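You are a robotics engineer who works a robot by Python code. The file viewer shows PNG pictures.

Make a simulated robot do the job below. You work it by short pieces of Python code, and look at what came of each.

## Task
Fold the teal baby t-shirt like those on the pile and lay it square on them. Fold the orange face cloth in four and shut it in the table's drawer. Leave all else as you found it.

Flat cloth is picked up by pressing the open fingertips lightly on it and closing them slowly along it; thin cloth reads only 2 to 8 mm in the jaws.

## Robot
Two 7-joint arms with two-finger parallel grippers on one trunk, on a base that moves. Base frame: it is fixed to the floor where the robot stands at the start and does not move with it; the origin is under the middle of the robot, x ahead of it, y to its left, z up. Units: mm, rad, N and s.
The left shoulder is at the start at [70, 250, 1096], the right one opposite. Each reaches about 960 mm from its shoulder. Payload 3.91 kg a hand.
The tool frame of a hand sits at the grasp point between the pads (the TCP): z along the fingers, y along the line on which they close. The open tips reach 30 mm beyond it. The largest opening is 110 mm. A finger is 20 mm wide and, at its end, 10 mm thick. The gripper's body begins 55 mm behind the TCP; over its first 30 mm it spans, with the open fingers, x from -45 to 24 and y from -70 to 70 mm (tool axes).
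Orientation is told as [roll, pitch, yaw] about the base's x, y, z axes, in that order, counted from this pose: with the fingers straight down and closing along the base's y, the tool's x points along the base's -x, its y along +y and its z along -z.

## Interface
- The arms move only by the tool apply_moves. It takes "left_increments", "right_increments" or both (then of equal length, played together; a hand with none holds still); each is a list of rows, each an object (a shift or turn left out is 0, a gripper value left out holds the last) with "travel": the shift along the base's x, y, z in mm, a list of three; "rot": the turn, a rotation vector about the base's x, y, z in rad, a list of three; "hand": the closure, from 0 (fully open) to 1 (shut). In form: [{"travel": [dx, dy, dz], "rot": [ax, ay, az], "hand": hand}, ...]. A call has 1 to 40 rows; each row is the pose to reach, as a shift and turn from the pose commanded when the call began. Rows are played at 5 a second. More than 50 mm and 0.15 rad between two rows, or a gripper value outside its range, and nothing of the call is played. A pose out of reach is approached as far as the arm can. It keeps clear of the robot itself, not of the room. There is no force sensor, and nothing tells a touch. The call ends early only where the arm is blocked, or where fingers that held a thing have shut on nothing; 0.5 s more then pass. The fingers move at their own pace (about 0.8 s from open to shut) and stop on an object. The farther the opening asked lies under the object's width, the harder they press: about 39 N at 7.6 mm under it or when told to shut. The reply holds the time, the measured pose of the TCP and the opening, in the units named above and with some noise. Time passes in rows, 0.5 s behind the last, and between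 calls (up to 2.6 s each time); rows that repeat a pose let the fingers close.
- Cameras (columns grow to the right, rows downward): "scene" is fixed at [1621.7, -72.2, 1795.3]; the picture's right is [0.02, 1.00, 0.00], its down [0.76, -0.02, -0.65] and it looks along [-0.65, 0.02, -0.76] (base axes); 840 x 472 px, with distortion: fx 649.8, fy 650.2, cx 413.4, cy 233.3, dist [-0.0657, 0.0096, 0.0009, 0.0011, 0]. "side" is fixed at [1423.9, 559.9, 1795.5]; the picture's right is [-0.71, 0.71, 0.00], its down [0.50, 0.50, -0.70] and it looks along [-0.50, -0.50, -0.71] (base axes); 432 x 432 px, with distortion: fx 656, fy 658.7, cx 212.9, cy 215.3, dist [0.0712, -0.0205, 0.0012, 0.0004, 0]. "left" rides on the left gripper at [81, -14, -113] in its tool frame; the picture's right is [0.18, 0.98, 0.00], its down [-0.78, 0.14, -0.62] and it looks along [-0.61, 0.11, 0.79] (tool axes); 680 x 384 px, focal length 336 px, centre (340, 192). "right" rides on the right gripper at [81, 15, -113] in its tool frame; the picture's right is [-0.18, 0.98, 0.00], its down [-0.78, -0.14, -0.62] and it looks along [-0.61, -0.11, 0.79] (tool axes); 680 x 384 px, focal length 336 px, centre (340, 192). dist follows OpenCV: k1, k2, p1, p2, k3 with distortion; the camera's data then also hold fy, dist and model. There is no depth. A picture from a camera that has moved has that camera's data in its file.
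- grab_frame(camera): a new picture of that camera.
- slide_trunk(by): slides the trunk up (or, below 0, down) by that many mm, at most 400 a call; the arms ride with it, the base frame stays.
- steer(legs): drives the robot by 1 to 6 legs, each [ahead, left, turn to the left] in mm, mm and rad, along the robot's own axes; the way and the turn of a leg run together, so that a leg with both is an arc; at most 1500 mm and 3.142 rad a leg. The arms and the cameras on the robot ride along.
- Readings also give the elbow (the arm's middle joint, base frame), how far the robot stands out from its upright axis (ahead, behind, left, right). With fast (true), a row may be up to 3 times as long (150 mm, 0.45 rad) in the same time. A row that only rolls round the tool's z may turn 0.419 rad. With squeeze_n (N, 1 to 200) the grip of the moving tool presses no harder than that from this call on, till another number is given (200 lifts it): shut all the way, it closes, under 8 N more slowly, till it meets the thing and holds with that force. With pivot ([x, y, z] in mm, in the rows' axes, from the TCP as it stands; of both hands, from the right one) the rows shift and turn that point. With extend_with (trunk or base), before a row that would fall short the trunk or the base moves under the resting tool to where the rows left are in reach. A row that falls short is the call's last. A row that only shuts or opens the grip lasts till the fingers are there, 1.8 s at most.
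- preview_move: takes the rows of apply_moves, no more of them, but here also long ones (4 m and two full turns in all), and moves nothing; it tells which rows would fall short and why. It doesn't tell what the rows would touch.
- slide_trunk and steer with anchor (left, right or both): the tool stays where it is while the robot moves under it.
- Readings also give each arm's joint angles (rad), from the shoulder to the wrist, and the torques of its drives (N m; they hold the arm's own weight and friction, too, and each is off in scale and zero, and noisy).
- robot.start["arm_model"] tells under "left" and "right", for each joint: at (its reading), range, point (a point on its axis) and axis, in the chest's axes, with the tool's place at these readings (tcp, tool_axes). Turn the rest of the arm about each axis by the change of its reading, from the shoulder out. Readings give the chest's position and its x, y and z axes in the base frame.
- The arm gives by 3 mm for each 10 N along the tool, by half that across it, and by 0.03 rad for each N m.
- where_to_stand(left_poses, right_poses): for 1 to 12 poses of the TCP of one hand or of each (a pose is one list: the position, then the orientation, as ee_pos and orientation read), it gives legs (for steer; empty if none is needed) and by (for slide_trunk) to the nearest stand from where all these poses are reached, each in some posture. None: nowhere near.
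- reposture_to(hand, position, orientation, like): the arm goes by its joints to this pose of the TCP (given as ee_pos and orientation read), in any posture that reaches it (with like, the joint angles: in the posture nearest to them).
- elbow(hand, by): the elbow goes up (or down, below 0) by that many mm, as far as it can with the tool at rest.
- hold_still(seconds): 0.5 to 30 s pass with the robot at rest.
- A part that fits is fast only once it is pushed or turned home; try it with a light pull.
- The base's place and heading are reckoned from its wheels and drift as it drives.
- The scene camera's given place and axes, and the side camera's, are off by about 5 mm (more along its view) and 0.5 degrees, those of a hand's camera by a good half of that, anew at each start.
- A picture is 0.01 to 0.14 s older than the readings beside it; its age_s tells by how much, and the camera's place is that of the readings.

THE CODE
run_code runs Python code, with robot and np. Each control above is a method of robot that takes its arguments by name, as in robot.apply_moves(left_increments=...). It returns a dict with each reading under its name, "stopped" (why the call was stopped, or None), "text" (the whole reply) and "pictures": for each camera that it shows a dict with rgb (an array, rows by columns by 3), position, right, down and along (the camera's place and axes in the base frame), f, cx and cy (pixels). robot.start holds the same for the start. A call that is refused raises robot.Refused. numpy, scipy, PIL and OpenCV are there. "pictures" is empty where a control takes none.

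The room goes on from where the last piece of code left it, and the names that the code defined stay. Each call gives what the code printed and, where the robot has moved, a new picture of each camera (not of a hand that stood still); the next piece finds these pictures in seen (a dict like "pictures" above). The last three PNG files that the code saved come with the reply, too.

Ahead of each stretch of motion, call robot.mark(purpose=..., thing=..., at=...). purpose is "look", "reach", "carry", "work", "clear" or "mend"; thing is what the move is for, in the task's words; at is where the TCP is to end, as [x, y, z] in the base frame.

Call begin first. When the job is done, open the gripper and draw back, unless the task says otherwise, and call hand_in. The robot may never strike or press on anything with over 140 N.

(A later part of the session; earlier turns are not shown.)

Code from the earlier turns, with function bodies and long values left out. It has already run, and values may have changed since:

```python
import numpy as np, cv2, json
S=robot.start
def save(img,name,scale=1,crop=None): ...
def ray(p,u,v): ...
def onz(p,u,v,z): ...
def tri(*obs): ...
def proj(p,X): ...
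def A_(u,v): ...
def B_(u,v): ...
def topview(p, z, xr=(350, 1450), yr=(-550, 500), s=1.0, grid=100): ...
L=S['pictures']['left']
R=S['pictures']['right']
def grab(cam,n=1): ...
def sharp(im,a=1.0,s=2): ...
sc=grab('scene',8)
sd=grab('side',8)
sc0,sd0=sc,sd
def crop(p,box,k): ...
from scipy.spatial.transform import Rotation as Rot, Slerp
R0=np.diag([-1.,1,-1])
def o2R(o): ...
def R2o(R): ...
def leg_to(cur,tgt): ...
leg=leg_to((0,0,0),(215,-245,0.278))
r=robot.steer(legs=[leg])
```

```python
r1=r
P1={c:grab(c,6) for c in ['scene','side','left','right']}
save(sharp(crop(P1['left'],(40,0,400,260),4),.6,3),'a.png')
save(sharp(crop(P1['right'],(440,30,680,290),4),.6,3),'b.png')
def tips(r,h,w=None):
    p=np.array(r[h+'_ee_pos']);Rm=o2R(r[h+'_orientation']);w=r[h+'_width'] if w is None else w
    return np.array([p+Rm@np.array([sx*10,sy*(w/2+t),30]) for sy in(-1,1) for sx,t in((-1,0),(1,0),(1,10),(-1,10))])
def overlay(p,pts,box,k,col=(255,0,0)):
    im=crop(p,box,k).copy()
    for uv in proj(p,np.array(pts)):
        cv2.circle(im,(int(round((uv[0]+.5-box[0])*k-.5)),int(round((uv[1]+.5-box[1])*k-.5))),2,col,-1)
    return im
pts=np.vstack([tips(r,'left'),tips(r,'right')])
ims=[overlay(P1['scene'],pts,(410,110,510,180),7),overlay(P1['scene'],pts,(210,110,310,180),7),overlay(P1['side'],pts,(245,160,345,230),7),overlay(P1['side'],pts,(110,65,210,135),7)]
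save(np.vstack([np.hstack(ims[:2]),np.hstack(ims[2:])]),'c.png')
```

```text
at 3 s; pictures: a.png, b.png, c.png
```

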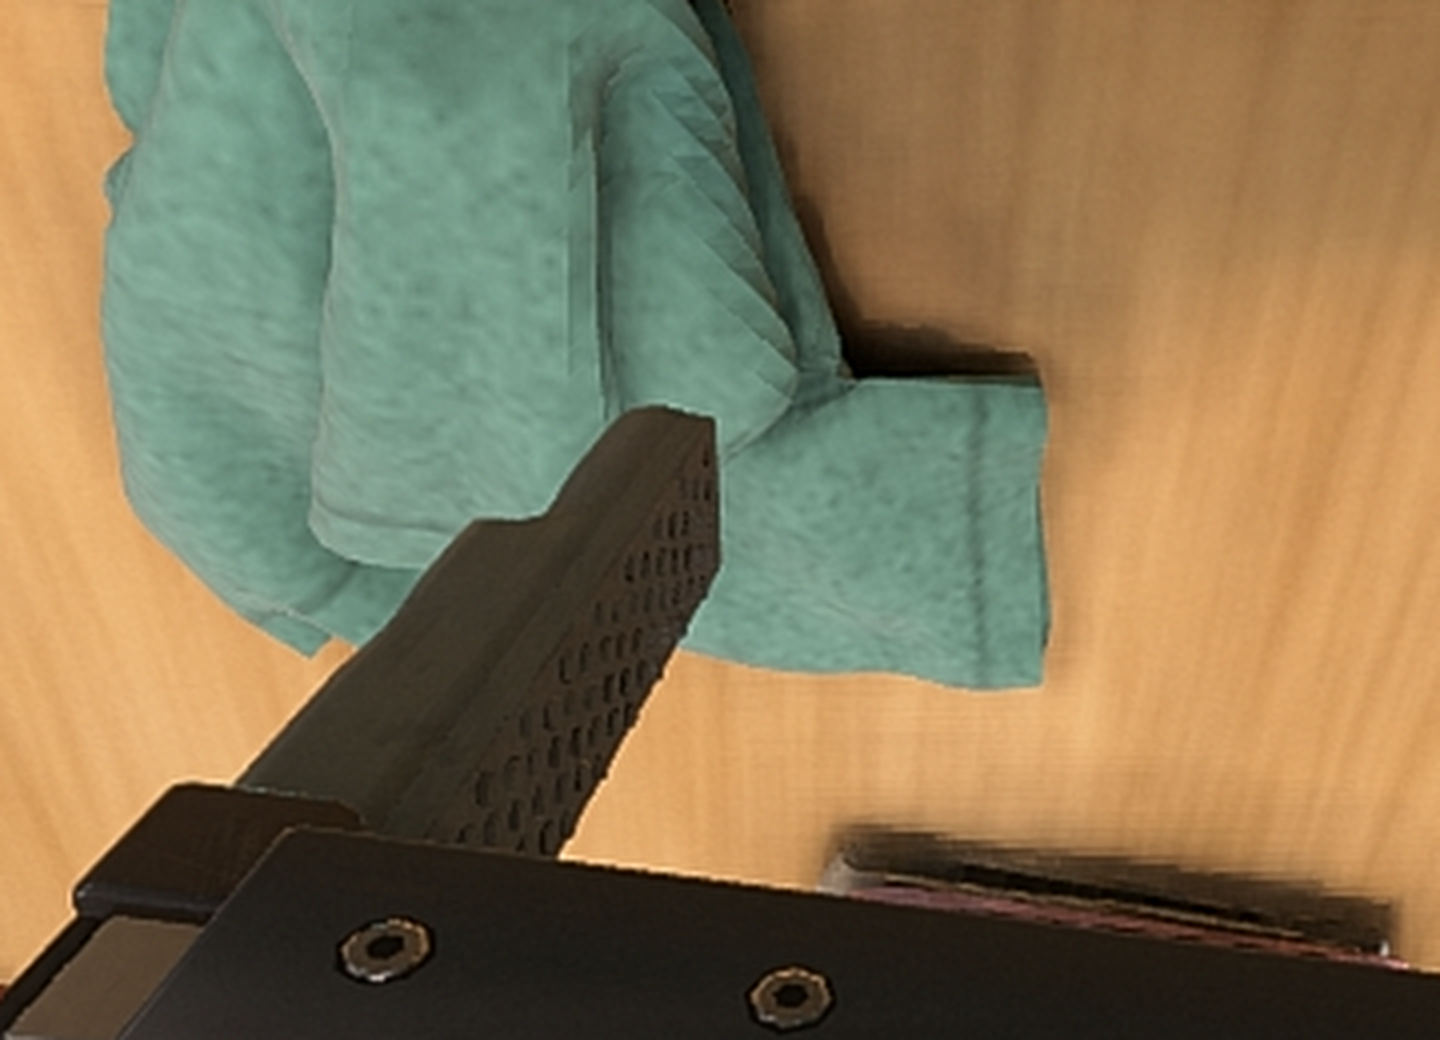

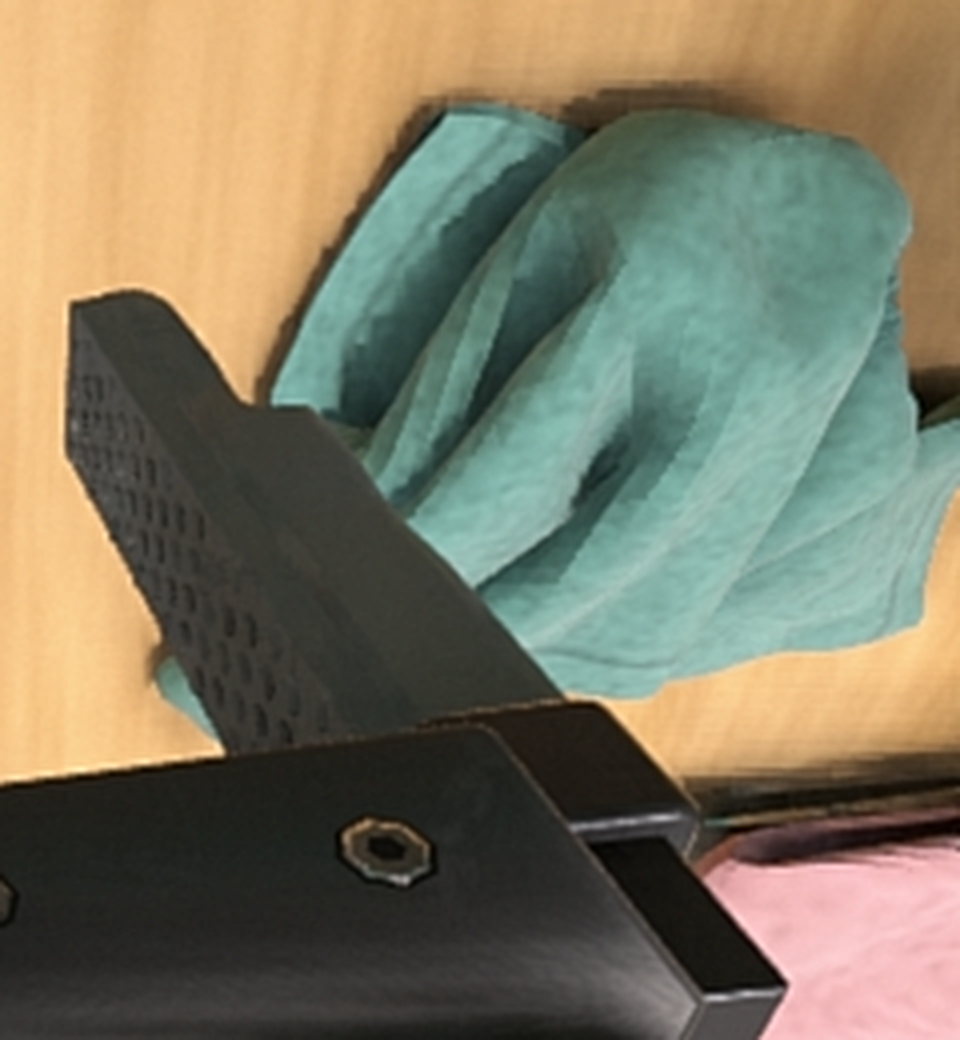

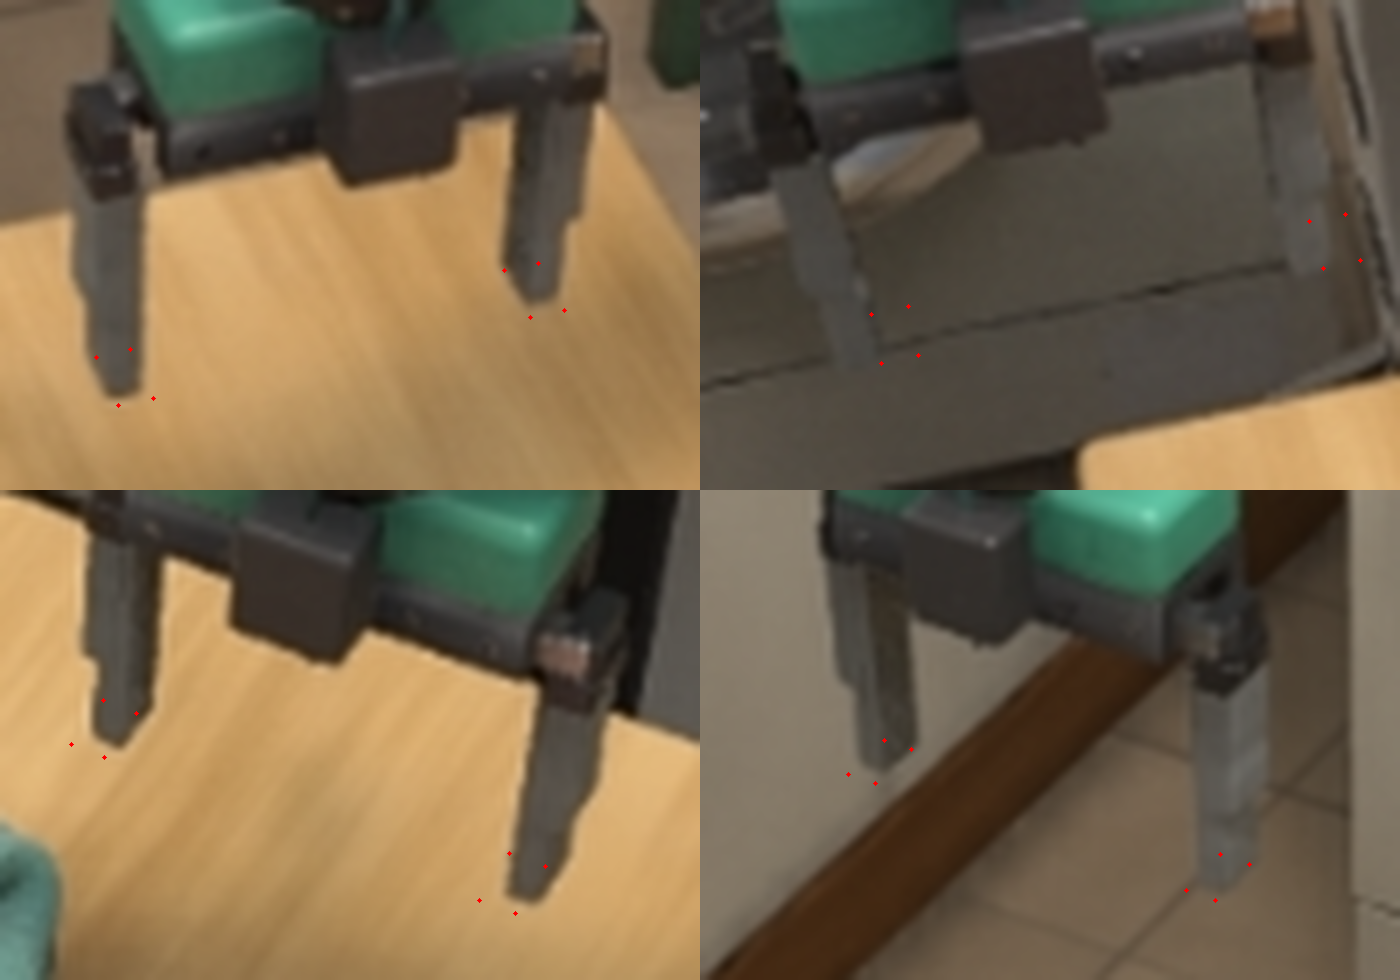

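```python
for h in ['left','right']:
    print(h,proj(P1[h],tips(r1,h)).round(1).tolist())
ims=[overlay(P1['left'],tips(r1,'left'),(170,90,250,160),8),overlay(P1['left'],tips(r1,'left'),(420,130,500,200),8),overlay(P1['right'],tips(r1,'right'),(180,130,260,200),8),overlay(P1['right'],tips(r1,'right'),(430,90,510,160),8)]
save(np.vstack([np.hstack(ims[:2]),np.hstack(ims[2:])]),'c.png')
ims=[topview(P1[c],790,(550,1050),(-420,330),1.0,100) for c in ['scene','side','left','right']]
save(np.vstack([np.hstack(ims[:2]),np.hstack(ims[2:])]),'a.png')
```

```text
left [[225.3, 145.5], [224.0, 107.3], [201.1, 103.6], [204.1, 142.3], [440.5, 178.2], [455.3, 145.2], [474.7, 148.4], [458.7, 180.9]]
right [[239.4, 178.8], [224.4, 145.8], [205.0, 149.0], [221.2, 181.5], [455.2, 145.7], [456.4, 107.3], [479.4, 103.5], [476.4, 142.4]]
at 3 s; pictures: c.png, a.png
```

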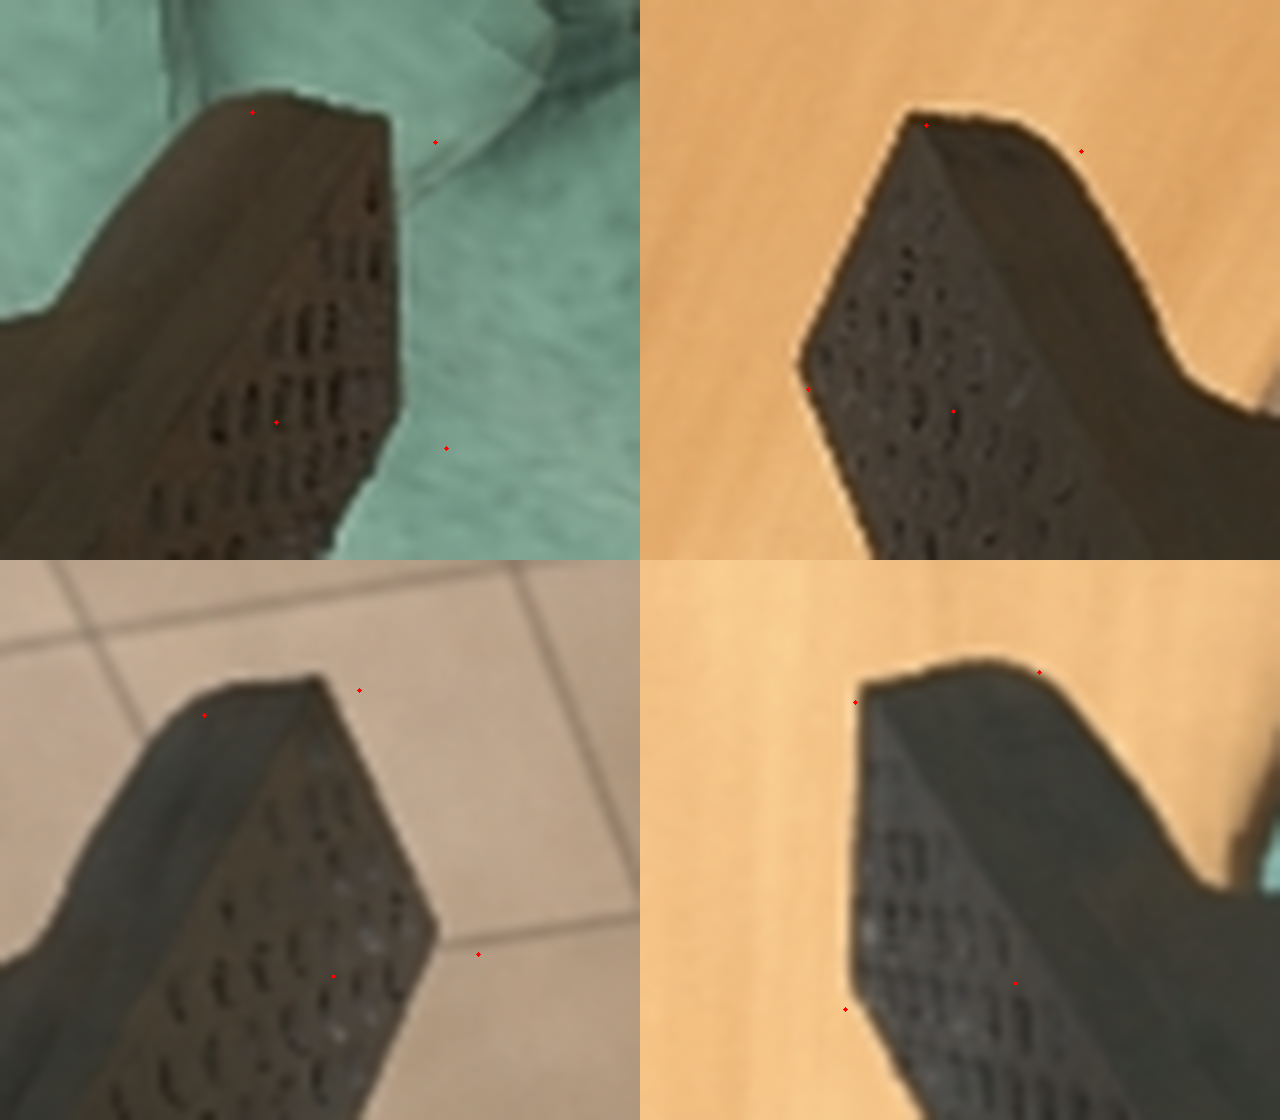

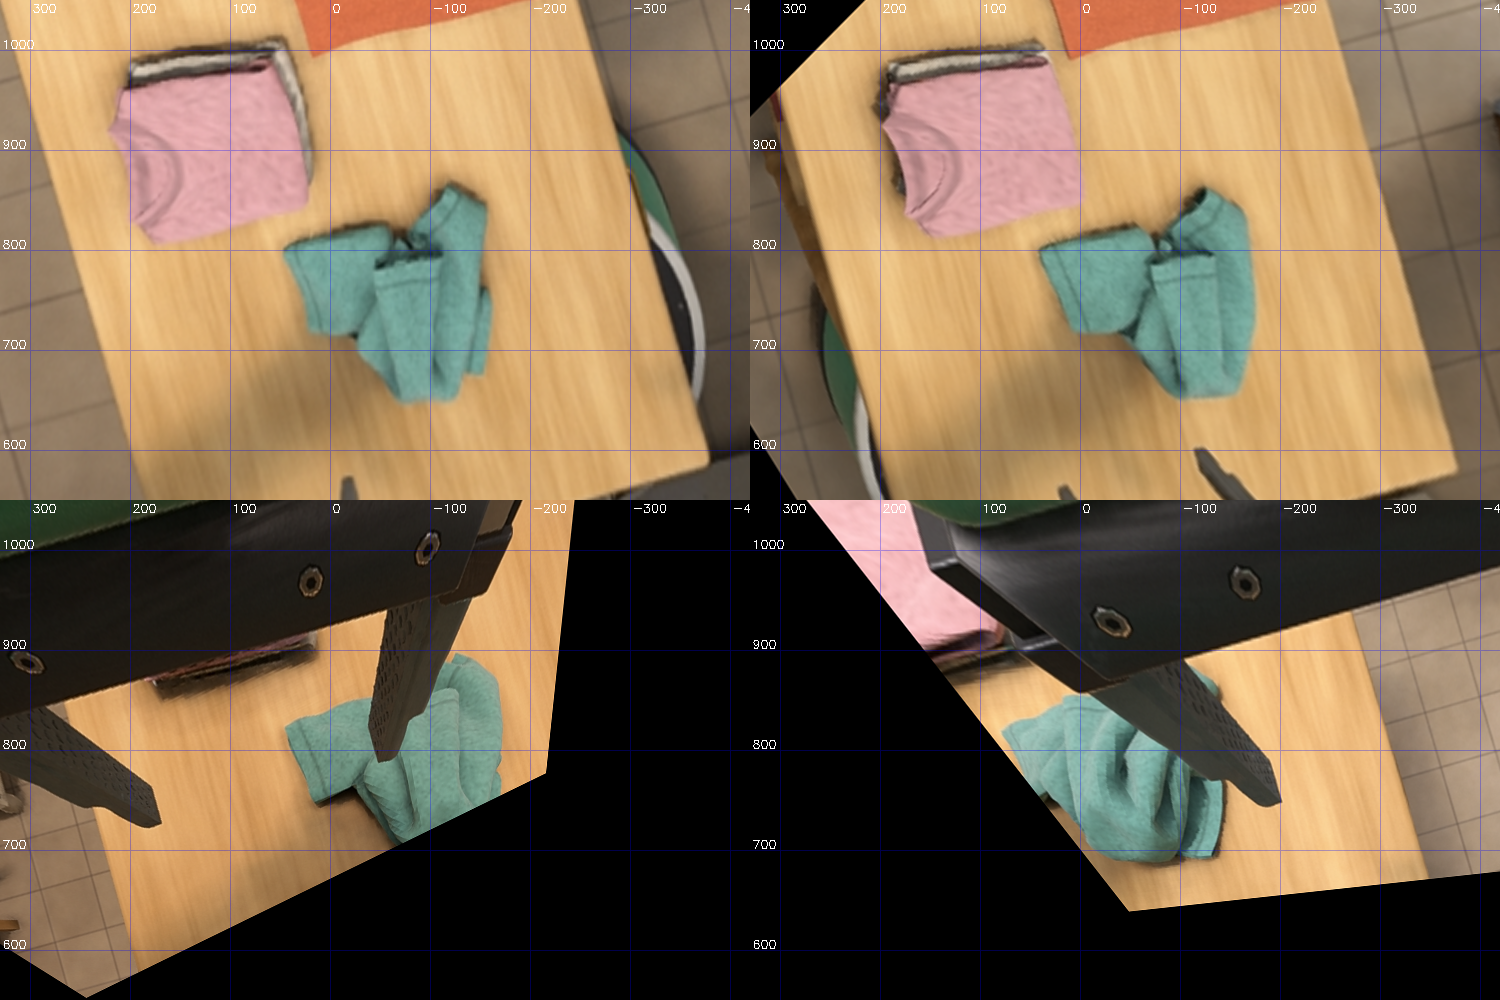

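```python
from scipy.optimize import least_squares
from scipy.ndimage import map_coordinates
def edgepts(p,a,b,n=12,w=4):
    im=cv2.GaussianBlur(p['rgb'].astype(np.float32),(0,0),0.7)
    a=np.array(a,float);b=np.array(b,float);t=(b-a)/np.linalg.norm(b-a);nn=np.array([-t[1],t[0]])
    out=[];s=np.arange(-w,w+.01,.1)
    for f in np.linspace(0,1,n):
        c=a+(b-a)*f;prof=0
        for k in(-2,-1,0,1,2):
            q=c+k*t+s[:,None]*nn
            prof=prof+map_coordinates(im[...,0],[q[:,1],q[:,0]],order=3,mode='nearest')
        g=np.abs(np.gradient(prof));out.append(c+s[np.argmax(g)]*nn)
    return np.array(out)
PIC={'scene':sc0,'side':sd0,'L0':S['pictures']['left'],'R0':S['pictures']['right'],'L1':P1['left'],'R1':P1['right']}
E=[('scene','AB',(275,171),(490,125)),('scene','AD',(266,185),(330,465)),('scene','BC',(500,132),(665,405)),('scene','CD',(660,414),(520,462)),
('side','AB',(195,142),(403,216)),('side','AD',(185,144),(20,320)),('side','BC',(405,226),(310,425)),
('R0','AB',(245,190),(670,10)),('R0','AD',(242,203),(272,242)),('L0','BC',(404,5),(400,238)),('L1','BC',(602,3),(505,170)),('R1','AD',(315,3),(361,230))]
EP=[(c,e,edgepts(PIC[c],a,b)) for c,e,a,b in E]
vis={c:PIC[c]['rgb'].copy() for c in PIC}
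for c,e,q in EP:
    for u,v in q: cv2.circle(vis[c],(int(round(u)),int(round(v))),1,(0,0,255),-1)
save(np.vstack([np.hstack([vis['L0'],vis['R0']]),np.hstack([vis['L1'],vis['R1']])]),'a.png')
save(np.hstack([vis['scene'][:432],vis['side']]),'b.png')
ims=[overlay(sc0,np.vstack([tips(S,'left'),tips(S,'right')]),b,7) for b in [(450,50,550,120),(280,20,380,90)]]+[overlay(sd0,np.vstack([tips(S,'left'),tips(S,'right')]),b,7) for b in [(332,160,432,230),(235,45,335,115)]]
save(np.vstack([np.hstack(ims[:2]),np.hstack(ims[2:])]),'c.png')
```

```text
at 3 s; pictures: a.png, b.png, c.png
```

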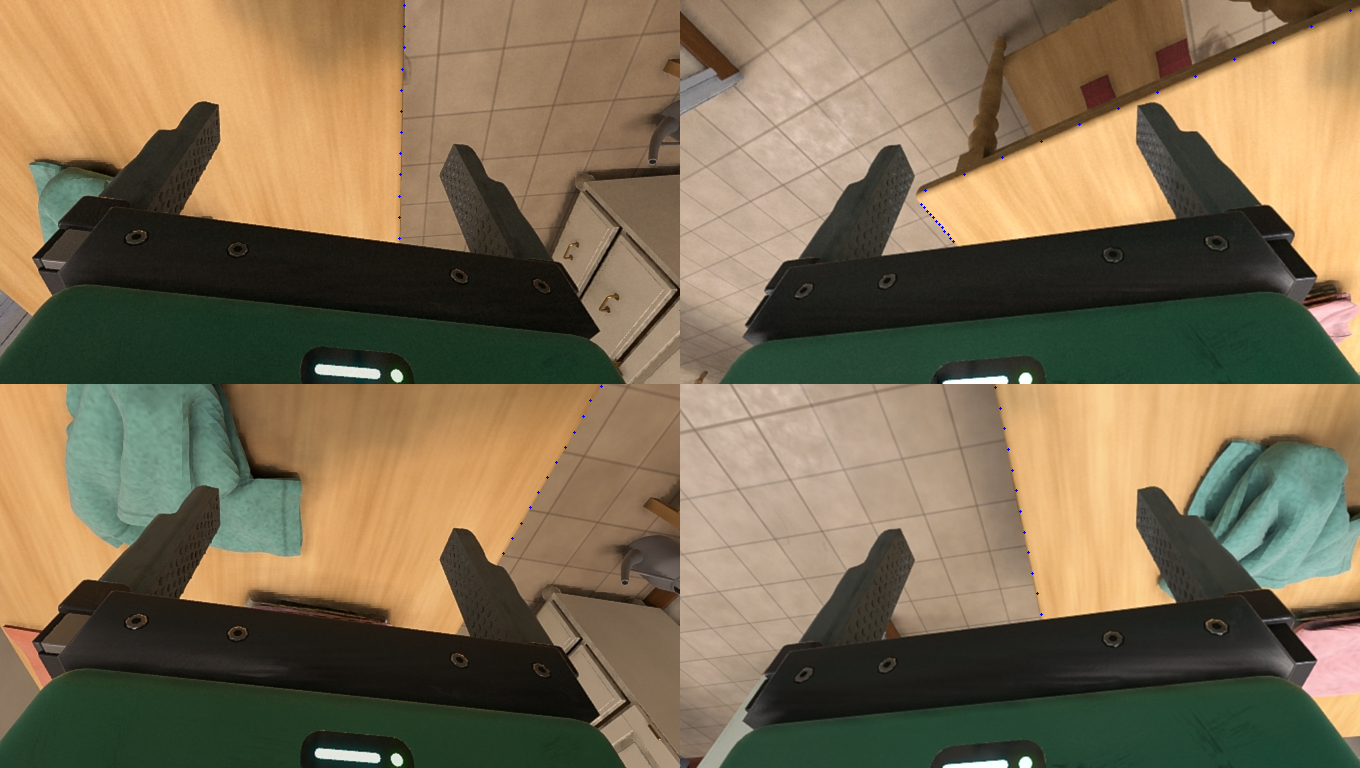

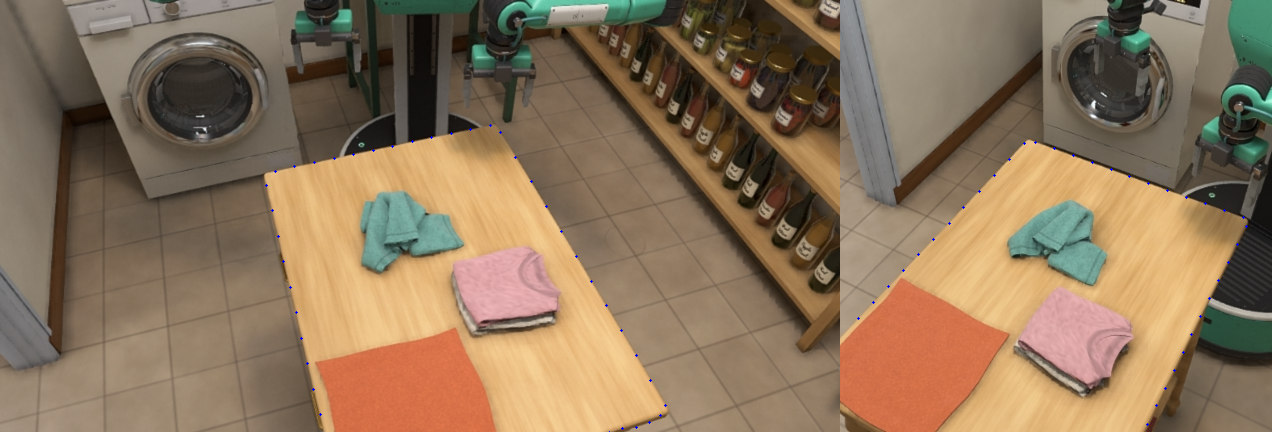

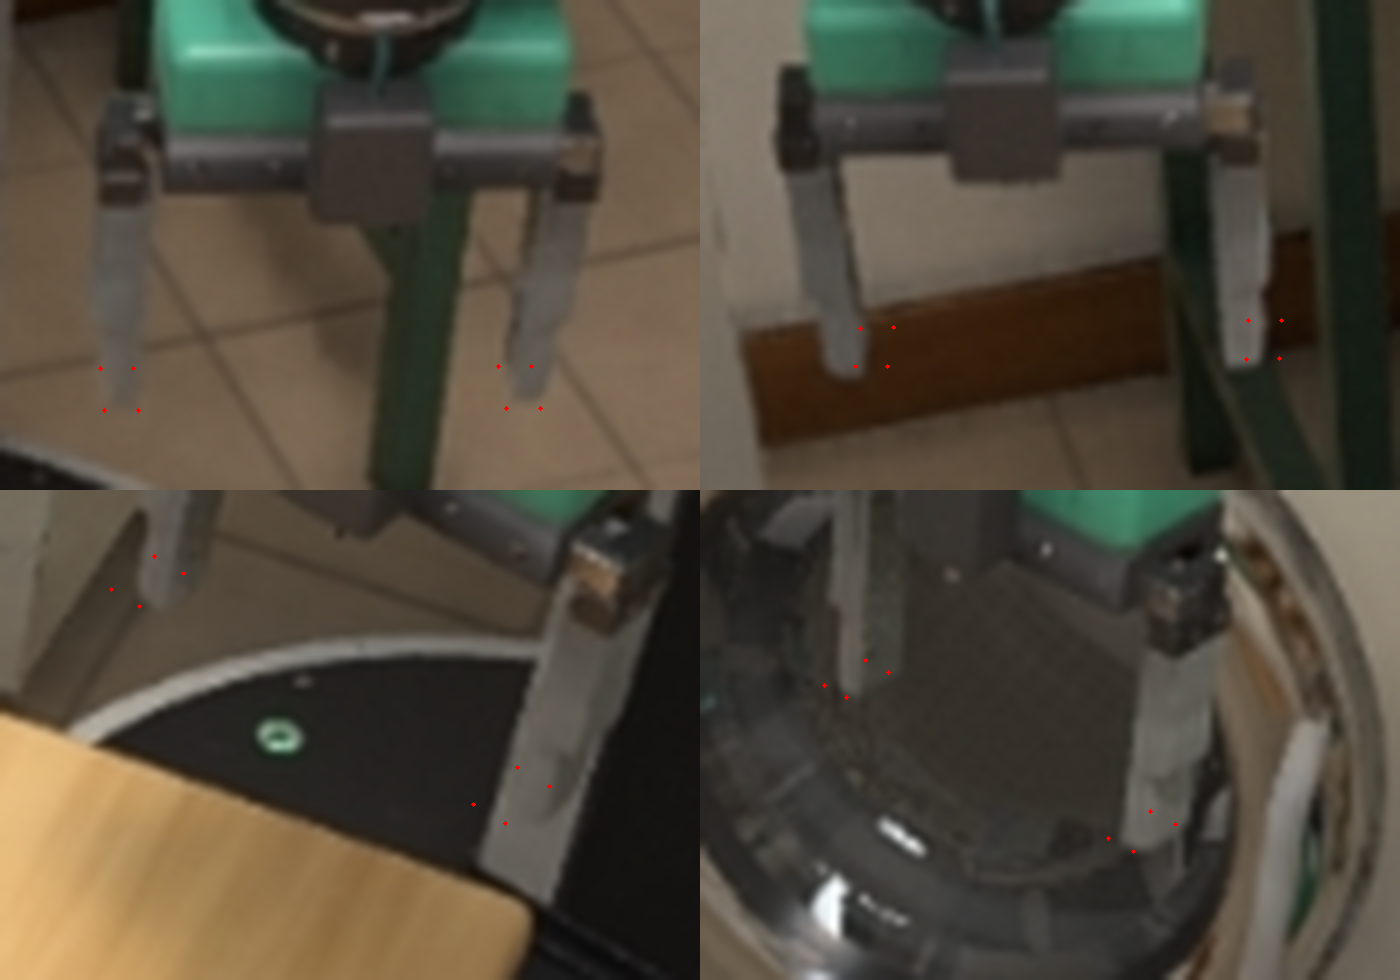

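```python
def pert(p,d):  # d: translation & rotation in camera axes
    M=np.array([p['right'],p['down'],p['along']],float).T
    U,_,Vt=np.linalg.svd(M);M=U@Vt
    q=dict(p);q['position']=np.array(p['position'])+M@d[:3];M2=M@Rot.from_rotvec(d[3:6]).as_matrix()
    q['right'],q['down'],q['along']=M2.T;return q
def rigid(p,Rm,t):
    q=dict(p);q['position']=Rm@np.array(p['position'])+t
    for k in('right','down','along'): q[k]=Rm@np.array(p[k])
    return q
def Rz(a): return Rot.from_euler('z',a).as_matrix()
def px(box,u,v,k,ox=0,oy=0): return (box[0]+(u-ox+.5)/k-.5, box[1]+(v-oy+.5)/k-.5)
# fingertip observations: (camera, reading, hand, sx, sy, uv)
TO=[('scene',1,'left',-1,-1,px((410,110),139,394,7)),('scene',1,'left',-1,1,px((410,110),524,304,7)),('scene',1,'left',1,1,px((410,110),503,265,7)),
('scene',1,'right',-1,-1,px((210,110),882,366,7,700)),('scene',1,'right',-1,1,px((210,110),1292,276,7,700)),
('side',1,'left',-1,-1,px((245,160),121,749,7,0,490)),('side',1,'left',1,-1,px((245,160),153,708,7,0,490)),('side',1,'left',-1,1,px((245,160),505,895,7,0,490)),
('side',1,'right',-1,-1,px((110,65),884,773,7,700,490)),('side',1,'right',1,-1,px((110,65),918,746,7,700,490)),('side',1,'right',-1,1,px((110,65),1197,882,7,700,490)),
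('scene',0,'left',-1,1,px((450,50),513,400,7)),('scene',0,'right',-1,-1,px((280,20),865,378,7,700)),('scene',0,'right',-1,1,px((280,20),1226,367,7,700)),
('side',0,'right',-1,-1,px((235,45),861,696,7,700,490)),('side',0,'right',-1,1,px((235,45),1123,838,7,700,490)),
('L1',1,'left',1,-1,px((170,90),389,118,8)),('L1',1,'left',-1,-1,px((170,90),401,412,8)),('L1',1,'left',1,1,px((420,130),910,113,8,640)),('L1',1,'left',-1,1,px((420,130),798,366,8,640)),
('R1',1,'right',1,-1,px((180,130),321,676,8,0,560)),('R1',1,'right',-1,-1,px((180,130),440,931,8,0,560)),('R1',1,'right',1,1,px((430,90),862,685,8,640,560)),('R1',1,'right',-1,1,px((430,90),851,985,8,640,560))]
PT=[[('scene',A_(227,756)[1:]),('side',B_(184,505)[1:]),('L1',(2.5,242))],
    [('scene',A_(647,653)[1:]),('side',B_(508,671)[1:])],
    [('scene',px((345,175),1070,618,9)),('side',px((155,185),882,900,9)),('L1',px((40,0),1042,686,4)),('R1',px((440,30),921,622,4))],
    [('scene',px((345,175),936,360,9)),('side',px((155,185),1013,625,9)),('L1',px((40,0),1046,392,4))],
    [('scene',px((345,175),186,236,9)),('R1',px((440,30),446,113,4)),('L0',(29,164))],
    [('scene',px((440,225),727,403,6)),('side',px((165,280),1447,578,6,810))],
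    [('scene',px((345,175),328,876,9)),('side',px((155,185),150,640,9)),('L1',px((40,0),311,657,4))]]
def unpack(x):
    return dict(tab=x[:6],scene=x[6:12],side=x[12:18],L=x[18:24],R=x[24:30],left=x[30:33],right=x[33:36],dr=x[36:39],fin=x[39:42],pts=x[42:].reshape(-1,3))
def cams(U):
    Rd=Rz(U['dr'][2]);td=np.array([*U['dr'][:2],0])
    C={'scene':pert(PIC['scene'],U['scene']),'side':pert(PIC['side'],U['side'])}
    for c in('scene','side'): C[c]=rigid(C[c],Rd,td)
    for n,h in(('L','left'),('R','right')):
        C[n+'1']=rigid(pert(PIC[n+'1'],U[n]),np.eye(3),Rz(0.285)@U[h])
        C[n+'0']=rigid(rigid(pert(PIC[n+'0'],U[n]),np.eye(3),U[h]),Rd,td)
    return C,Rd,td
def res(x,show=False):
    U=unpack(x);C,Rd,td=cams(U);out=[]
    ax,ay,th,Lt,Wt,h=U['tab'];eu=np.array([np.cos(th),np.sin(th),0]);ev=np.array([-np.sin(th),np.cos(th),0]);A=np.array([ax,ay,h])
    for c,e,q in EP:
        a,d={'AB':(A,ev),'AD':(A,eu),'BC':(A+Wt*ev,eu),'CD':(A+Lt*eu,ev)}[e]
        n=np.cross(a-C[c]['position'],d);n/=np.linalg.norm(n)
        rr=np.array([ray(C[c],u,v)[1]@n*C[c]['f'] for u,v in q]);out+=list(rr/1.5)
        if show: print(c,e,rr.round(1))
    for c,t,hd,sx,sy,uv in TO:
        rd=[S,r1][t];X=np.array(rd[hd+'_ee_pos'])+o2R(rd[hd+'_orientation'])@np.array([sx*U['fin'][0],sy*U['fin'][1],U['fin'][2]])
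        X=X+Rz(0.285)@U[hd] if t else Rd@(X+U[hd])+td
        e=proj(C[c],X)-uv;out+=list(e/0.6)
        if show: print(c,t,hd,e.round(1))
    for X,ob in zip(U['pts'],PT):
        for c,uv in ob:
            e=proj(C[c],X)-uv;out+=list(e/1.0)
            if show: print('pt',c,e.round(1))
    sf=np.array([5,5,8,.008,.008,.008]);sh=np.array([2,2,3,.005,.005,.005])
    out+=list(U['scene']/sf)+list(U['side']/sf)+list(U['L']/sh)+list(U['R']/sh)+list(U['left']/2.5)+list(U['right']/2.5)+list(U['dr']/[5,5,.008])+list((U['fin']-[9.5,55.5,30])/.7)
    out+=[(U['pts'][0][2]-h-2)/1,(U['pts'][1][2]-h-2)/1]
    return np.array(out)
x0=np.concatenate([[586,-378,.278,765,552,795],np.zeros(33),[9.5,55.5,30],np.concatenate([tri(*[(PIC[c],*uv) for c,uv in ob])[0] for ob in PT])])
sol=least_squares(res,x0,loss='soft_l1',x_scale='jac');U=unpack(sol.x);res(sol.x,True)
np.set_printoptions(suppress=True,precision=4,linewidth=160)
for k,v in U.items(): print(k,v)
print(np.sqrt(np.diag(np.linalg.inv(sol.jac.T@sol.jac)))[:6])
```

```text
scene AB [ 0.1  0.   0.2  0.2 -0.1 -0.   0.1 -0.1 -0.2  0.1  0.1  0.2]
scene AD [ 0.1  0.  -0.   0.2 -0.2 -0.5 -0.1  0.1  0.4 -0.1  0.   0.1]
scene BC [0.7 0.5 0.3 0.2 0.2 0.1 0.3 0.2 0.1 0.1 0.1 0.2]
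scene CD [-0.2  2.3  2.4 -0.3 -0.2 -0.3 -0.3 -0.3 -0.1 -0.2 -0.2 -0.2]
side AB [-0.  -0.1 -0.  -0.1  0.   0.2  0.1  0.1  0.3  0.   0.1  0.2]
side AD [ 0.   0.   0.   0.  -0.  -0.3 -0.3 -0.3 -0.4 -0.5 -0.4 -0.5]
side BC [-0.5 -0.2 -0.4 -0.1  0.5 -0.   0.  -0.4 -0.2 -0.  -0.  -0.4]
R0 AB [ 0.5  0.5  0.4 -0.  -0.  -0.  -0.  -0.  -0.6 -0.5 -0.5 -0.2]
R0 AD [ 0.1  0.1 -0.   0.2 -0.1 -0.  -0.1 -0.   0.  -0.2  0.  -0.1]
L0 BC [-1.4 -1.5 -1.2 -0.   0.4  0.1  0.4  0.3  0.2  0.6  0.4  0.4]
L1 BC [-0.5  1.3 -0.1 -0.1 -0.1 -0.  -0.   0.1  0.1  0.2  0.2  0.3]
R1 AD [ 0.2  0.2  0.2  0.2  0.1  0.3  0.4  0.1  0.2 -0.2 -0.4 -0.5]
scene 1 left [ 0.3 -0.3]
scene 1 left [0.1 0.8]
scene 1 left [-0.4 -0. ]
scene 1 right [ 0.1 -0.1]
scene 1 right [0.3 0.1]
side 1 left [ 0.2 -0.1]
side 1 left [ 0.2 -0.2]
side 1 left [-0.3  0.1]
side 1 right [0.  0.1]
side 1 right [ 0.1 -0.7]
side 1 right [-0.1  0.2]
scene 0 left [-0.2  0.3]
scene 0 right [-0.3 -0.3]
scene 0 right [ 0.2 -0. ]
side 0 right [-0.4  0.1]
side 0 right [-0.1  0.3]
L1 1 left [ 0.1 -0. ]
L1 1 left [-0.1  0.1]
L1 1 left [0.1 0.1]
L1 1 left [-0.1 -0.1]
R1 1 right [0.1 0.5]
R1 1 right [-0.1  0.3]
R1 1 right [-0.1 -0.2]
R1 1 right [ 0.1 -0.6]
pt scene [-0.8  0.5]
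pt side [0.2 0.2]
pt L1 [ 0.4 -0.6]
pt scene [-1.4  0.1]
pt side [0.7 1. ]
pt scene [ 0.1 -0.1]
pt side [ 0.7 -0.7]
pt L1 [ 0.4 -0.2]
pt R1 [-0.7  0.6]
pt scene [-1.4 -0.1]
pt side [0.5 0.4]
pt L1 [0.  0.2]
pt scene [0.2 1.3]
pt R1 [ 0.1 -0.4]
pt L0 [-0.2  0.4]
pt scene [-0.1 -0.5]
pt side [-0.2  0.4]
pt scene [ 0.7 -0.2]
pt side [0.2 0.9]
pt L1 [-0.5 -0.1]
tab [ 592.1288 -373.4907    0.2812  760.4491  548.7143  797.4716]
scene [ 0.6647 -0.0358  3.6964  0.0011  0.0002  0.005 ]
side [ 0.8706  0.0681  0.0823  0.0003 -0.0046 -0.0039]
L [-0.4633  1.3665  0.7625  0.0005  0.0121 -0.0012]
R [ 1.6401  0.584   1.9105 -0.0018 -0.0032 -0.0003]
left [-0.297   2.52    1.4844]
right [ 0.7061 -3.5762 -1.11  ]
dr [ 0.784  -0.2081  0.0047]
fin [ 9.4941 55.7024 30.0063]
pts [[1063.3203 -224.793   800.7159]
 [ 998.3256   19.622   799.773 ]
 [ 810.4989   49.9566  807.9939]
 [ 738.9996   21.5477  813.5138]
 [ 694.1727 -145.749   806.9089]
 [ 945.7973  215.1201  829.901 ]
 [ 878.4769 -110.0606  810.2629]]
[2.5769 3.465  0.0032 3.3761 2.4372 2.4987]
at 3 s; pictures: none, as the robot has not moved
```

```python
CAL,Rd,td=cams(U)
class G: pass
G.A=np.array([U['tab'][0],U['tab'][1],798.0]);G.th=U['tab'][2]
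G.off={'left':U['left'].copy(),'right':U['right'].copy()}   # true - told, robot axes
G.head=0.285
def T2B(p): return G.A+np.asarray(p,float)@Rz(G.th).T
def B2T(p): return (np.asarray(p,float)-G.A)@Rz(G.th)
def toT(p): return rigid(p,Rz(-G.th),-Rz(-G.th)@G.A)
FIX={c:toT(CAL[c]) for c in('scene','side')}
def cal(c,p):
    if c in FIX:
        q=dict(FIX[c]);q['rgb']=p['rgb'];return q
    return toT(rigid(pert(p,U['L' if c=='left' else 'R']),np.eye(3),Rz(G.head)@G.off[c]))
def look(cs=('scene','side','left','right'),n=4): return {c:cal(c,grab(c,n)) for c in cs}
V={c:cal(c,P1[c]) for c in P1}
a=lambda u,v:(V['scene'],*px((345,175),u,v,9));b=lambda u,v:(V['side'],*px((155,185),u,v,9));l=lambda u,v:(V['left'],*px((40,0),u,v,4));rr=lambda u,v:(V['right'],*px((440,30),u,v,4))
print('hem1 corner',tri(a(661,572),b(568,594)),tri(a(661,572),b(568,594),rr(660,692)))
print('hem1 stitch',tri(a(648,505),b(607,542)))
print('hem1 other',tri(a(352,625),b(336,473)))
print('hem1 low',tri(a(655,605),b(570,615)))
print('hem3',tri(a(328,876),b(150,640),l(311,657)))
print('hem3 st',tri(a(275,835),b(133,580)))
print('hem3 bend',tri(a(152,805),b(118,505)))
print('hem3 in',tri(a(510,705),b(405,630)))
print('sl2 root',tri(a(600,725),b(480,700)))
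for n,(p,q) in dict(n1=((727,403),(1447,578)),n2=((618,180),(1583,347)),c1=((232,600),(890,372)),c2=((82,235),(1135,42)),s1=((716,515),(1325,645)),s2=((532,128),(1570,262))).items():
    print('pink',n,tri((V['scene'],*px((440,225),*p,6)),(V['side'],*px((165,280),*q,6,810))))
ims=[topview(V[c],20,(100,420),(100,400),2.3,50) for c in ['scene','side','left','right']]
save(np.vstack([np.hstack(ims[:2]),np.hstack(ims[2:])]),'a.png')
```

```text
hem1 corner (array([310. , 257.5,  38.5]), [0.7, 0.7]) (array([311. , 257.7,  39.8]), [0.9, 0.7, 0.3])
hem1 stitch (array([295.6, 259.3,  43. ]), [0.2, 0.2])
hem1 other (array([298.9, 191.9,  31.7]), [0.6, 0.6])
hem1 low (array([308.1, 256.5,  27.5]), [1.9, 1.9])
hem3 (array([347.9, 172.9,  12.6]), [0.9, 1.1, 1.2])
hem3 st (array([339.3, 163.3,  19.7]), [0.5, 0.5])
hem3 bend (array([313.9, 142.2,   7.9]), [1.2, 1.2])
hem3 in (array([318.3, 221.2,  15.5]), [0.0, 0.0])
sl2 root (array([319.6, 240.7,   3.7]), [0.5, 0.5])
pink n1 (array([503.2, 467.3,  31.8]), [0.9, 0.9])
pink n2 (array([418.5, 469.5,  36.9]), [0.5, 0.5])
pink c1 (array([524.3, 298.8,  34.3]), [1.0, 1.0])
pink c2 (array([385.9, 302.1,  35.6]), [1.6, 1.6])
pink s1 (array([537.9, 447.2,  30.5]), [1.1, 1.1])
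pink s2 (array([390.5, 453.2,  34.5]), [0.6, 0.6])
at 3 s; pictures: a.png
```

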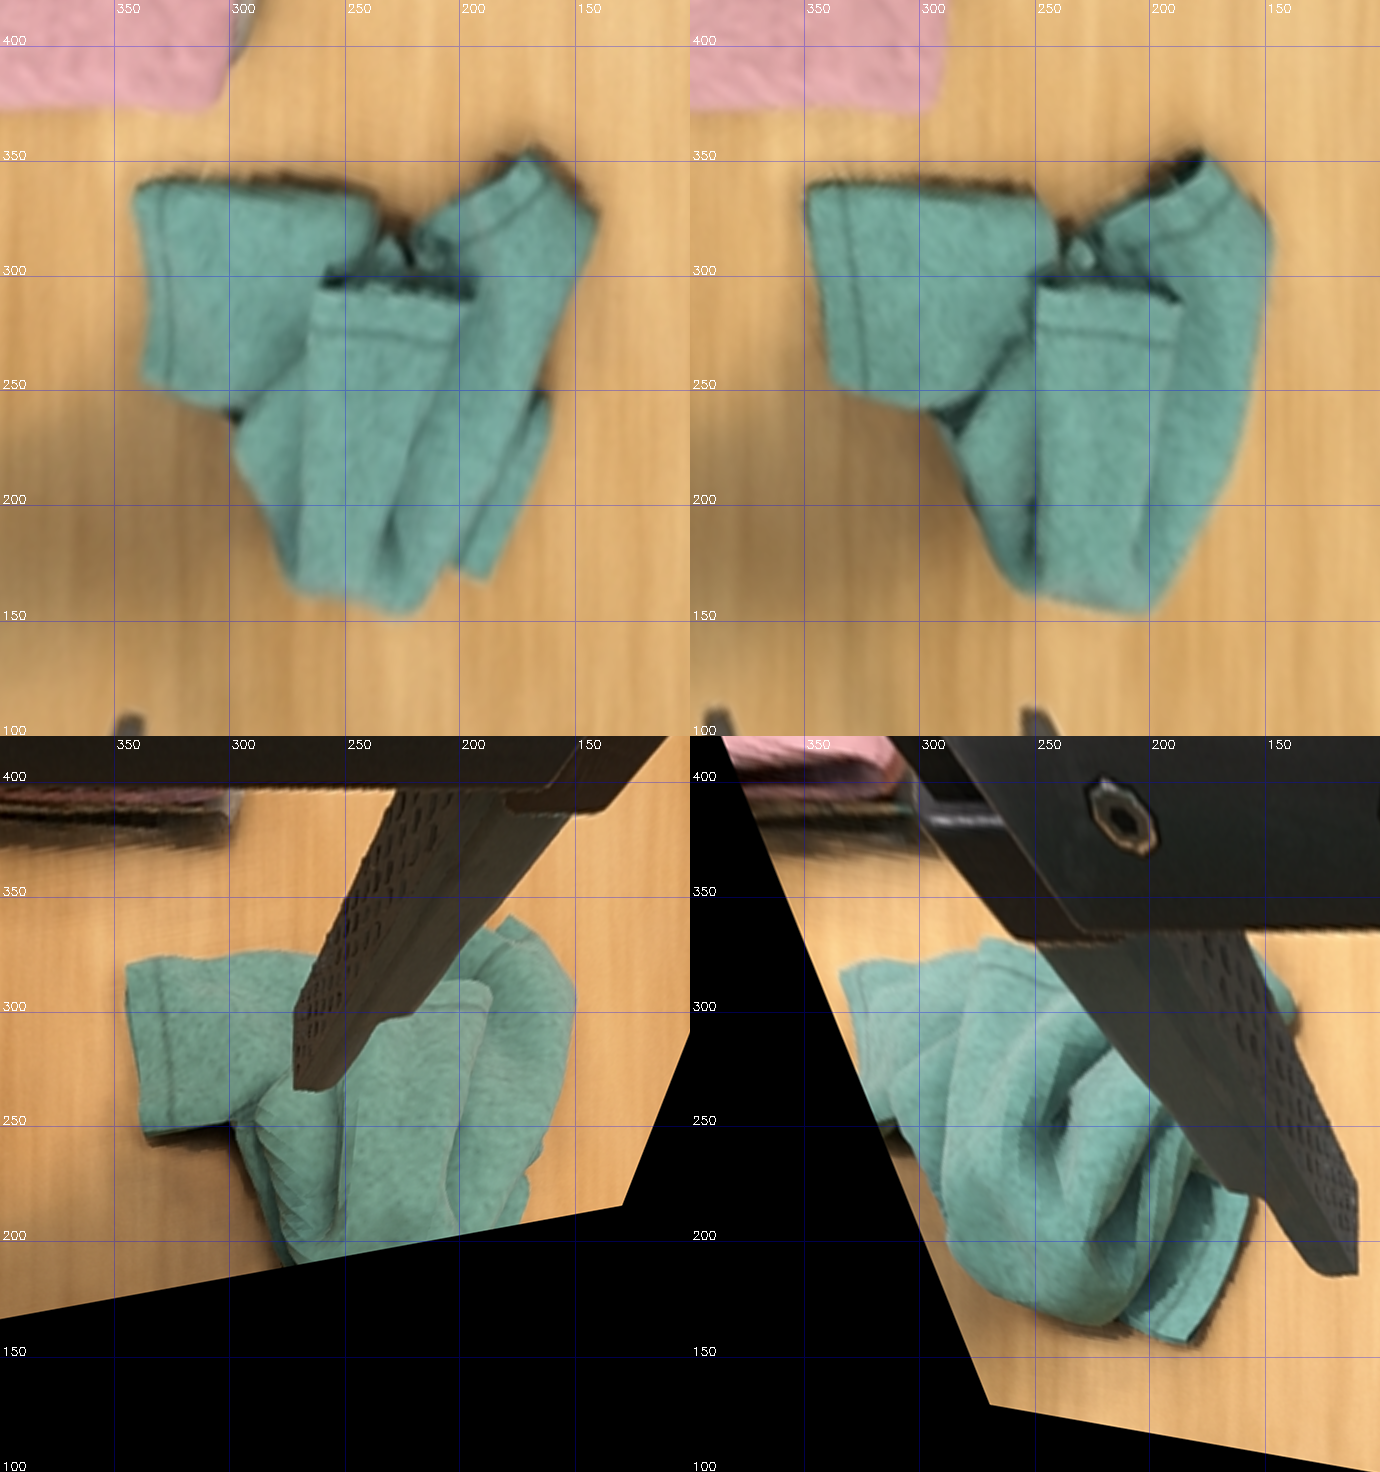

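```python
from scipy.interpolate import PchipInterpolator
HANDS=('left','right')
def ori(yaw=0,pitch=0,roll=0):
    """degrees, table frame: yaw about w first; then pitch about v (neg: fingers point to +u), roll about u (pos: fingers point to +v)"""
    return Rot.from_euler('x',roll,degrees=True).as_matrix()@Rot.from_euler('y',pitch,degrees=True).as_matrix()@Rz(np.radians(yaw))@R0
def tip2told(h,p,Rm):
    return T2B(np.asarray(p,float)-30*Rm[:,2])-Rz(G.head)@G.off[h], Rz(G.th)@Rm
def told2tip(h,P,RB):
    Rm=Rz(-G.th)@RB;return B2T(np.asarray(P)+Rz(G.head)@G.off[h])+30*Rm[:,2],Rm
def meas(r,h): return told2tip(h,r[h+'_ee_pos'],o2R(r[h+'_orientation']))
def sync(r=None,n=5,hands=HANDS):
    rs=[robot.grab_frame(camera='side') for i in range(n)]
    rs=[q for q in rs if 'left_ee_pos' in q] or [r]
    for h in hands:
        G.cmd[h]=(np.mean([q[h+'_ee_pos'] for q in rs],0),o2R(rs[-1][h+'_orientation']) if len(rs)==1 else Rot.from_matrix([o2R(q[h+'_orientation']) for q in rs]).mean().as_matrix())
    return len(rs)
G.cmd={};G.w={'left':110.,'right':110.}
print(sync(r1))
def cur(h): return told2tip(h,*G.cmd[h])
def K(t,p=None,R=None,w=None): return (t,p,R,w)
def build(h,keys,N,lin=False):
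    p0,Rc=cur(h)
    tp=[0]+[k[0] for k in keys if k[1] is not None];pp=[p0]+[np.array(k[1],float) for k in keys if k[1] is not None]
    tr=[0]+[k[0] for k in keys if k[2] is not None];rr=[Rc]+[k[2] for k in keys if k[2] is not None]
    tw=[0]+[k[0] for k in keys if k[3] is not None];ww=[G.w[h]]+[k[3] for k in keys if k[3] is not None]
    ts=np.arange(1,N+1)
    if len(tp)==1: P=np.tile(p0,(N,1))
    elif lin: P=np.stack([np.interp(ts,tp,np.array(pp)[:,i]) for i in range(3)],1)
    else: P=PchipInterpolator([-1]+tp+[tp[-1]+1],np.array([pp[0]]+pp+[pp[-1]]))(np.minimum(ts,tp[-1]))
    RR=np.tile(Rc,(N,1,1)) if len(tr)==1 else Slerp(tr,Rot.from_matrix(rr))(np.minimum(ts,tr[-1])).as_matrix()
    W=np.interp(ts,tw,ww)
    rows=[];P0,RB0=G.cmd[h];mx=[0,0];lastP,lastR=P0,RB0
    for p,Rm,w in zip(P,RR,W):
        Pt,RB=tip2told(h,p,Rm)
        row={'travel':[float(x) for x in Pt-P0],'rot':[float(x) for x in Rot.from_matrix(RB@RB0.T).as_rotvec()]}
        if len(tw)>1: row['hand']=float(np.clip(1-w/110,0,1))
        rows.append(row);mx=[max(mx[0],np.linalg.norm(Pt-lastP)),max(mx[1],Rot.from_matrix(RB@lastR.T).magnitude())];lastP,lastR=Pt,RB
    return rows,(lastP,lastR),float(W[-1]),mx
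def status(r):
    for h in HANDS:
        p,Rm=meas(r,h);pc,Rc=cur(h)
        print(h,'tip',p.round(1),'err',(p-pc).round(1),'rerr',round(Rot.from_matrix(Rm@Rc.T).magnitude(),3),'w',r[h+'_width'],'q',np.round(r[h+'_joint angles'],2),'tq',np.round(r[h+'_joint torques'],1),'elb',B2T(r[h+'_elbow']).round())
    print('t',r['time'],'stopped',r['stopped'],'chest',B2T(r['chest position']).round())
def go(L=None,R=None,mark=None,preview=False,lin=False,**kw):
    N=int(max(k[0] for ks in(L,R) if ks for k in ks));args={};B={}
    for h,ks in(('left',L),('right',R)):
        if ks: B[h]=build(h,ks,N,lin);args[h+'_increments']=B[h][0]
    if preview:
        print({h:np.round(B[h][3],3) for h in B});q=robot.preview_move(**args);print(q['text']);return q
    if mark:
        h=mark[2] if len(mark)>2 else list(B)[0]
        robot.mark(purpose=mark[0],thing=mark[1],at=[float(round(x,1)) for x in B[h][1][0]])
    r=robot.apply_moves(**args,**kw);G.r=r
    for h in B: G.cmd[h]=B[h][1];G.w[h]=B[h][2]
    status(r)
    if r['stopped']: print(r['text'])
    return r
SH='teal baby t-shirt';CL='orange face cloth'
print(cur('left'),cur('right'))
Lk=[K(6,(298,247,72),ori(0),50)];Rk=[K(7,(315,78,105),ori(32),56)]
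go(Lk,Rk,preview=True)
```

```text
1
(array([217.7353, 362.9803, 139.2845]), array([[-1.    ,  0.0052, -0.002 ],
       [ 0.0052,  1.    , -0.002 ],
       [ 0.002 , -0.002 , -1.    ]])) (array([123.676 ,  12.8055, 165.99  ]), array([[-1.    , -0.0068,  0.    ],
       [-0.0068,  1.    , -0.001 ],
       [ 0.    , -0.001 , -1.    ]]))
{'left': array([37.623,  0.001]), 'right': array([44.933,  0.079])}
every row is in reach
at 3 s; pictures: scene, side
```

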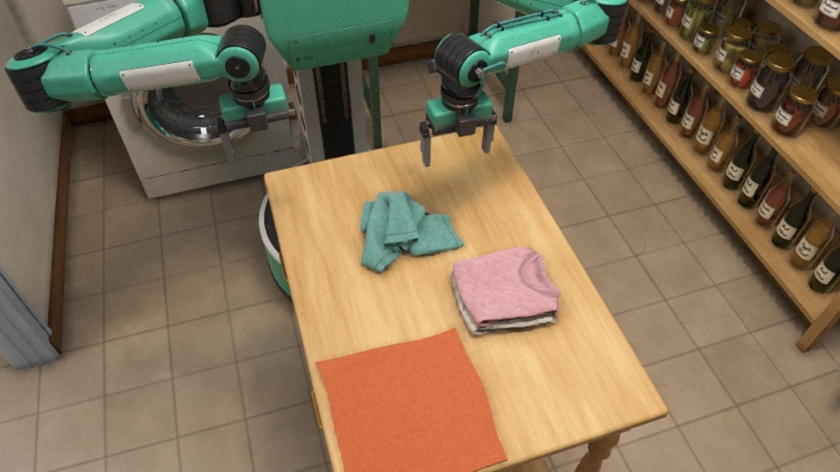

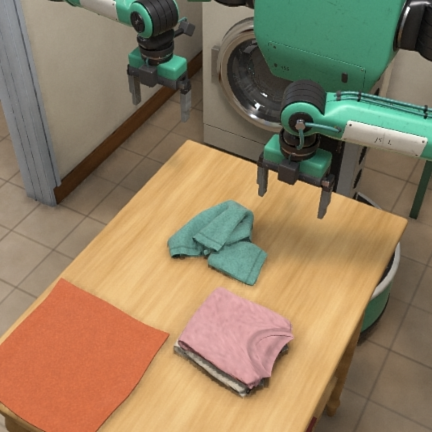

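```python
r=go(Lk,Rk,mark=('reach',SH))
V=look()
save(sharp(crop(V['left'],(140,0,540,260),3.5),.5,3),'a.png');save(sharp(crop(V['right'],(200,0,680,260),3),.5,3),'b.png')
```

```text
left tip [296.9 248.3  73.1] err [-1.1  1.3  1.1] rerr 0.008 w 49.9 q [ 1.51  0.29 -1.49  1.47  1.5  -1.62  1.17] tq [27.6  0.7  8.8 -1.5 -0.  -0.1  0.2] elb [131. 580. 275.]
right tip [314.   78.5 106.1] err [-1.   0.5  1.1] rerr 0.005 w 55.9 q [ 1.59  0.58 -1.51  1.57 -1.56  1.64 -2.7 ] tq [24.9  0.6 10.2  0.8  0.   0.1  0. ] elb [  90. -216.  304.]
t 5.1 stopped None chest [-322.  234.  296.]
at 5 s; pictures: scene, right, left, side, a.png, b.png
```

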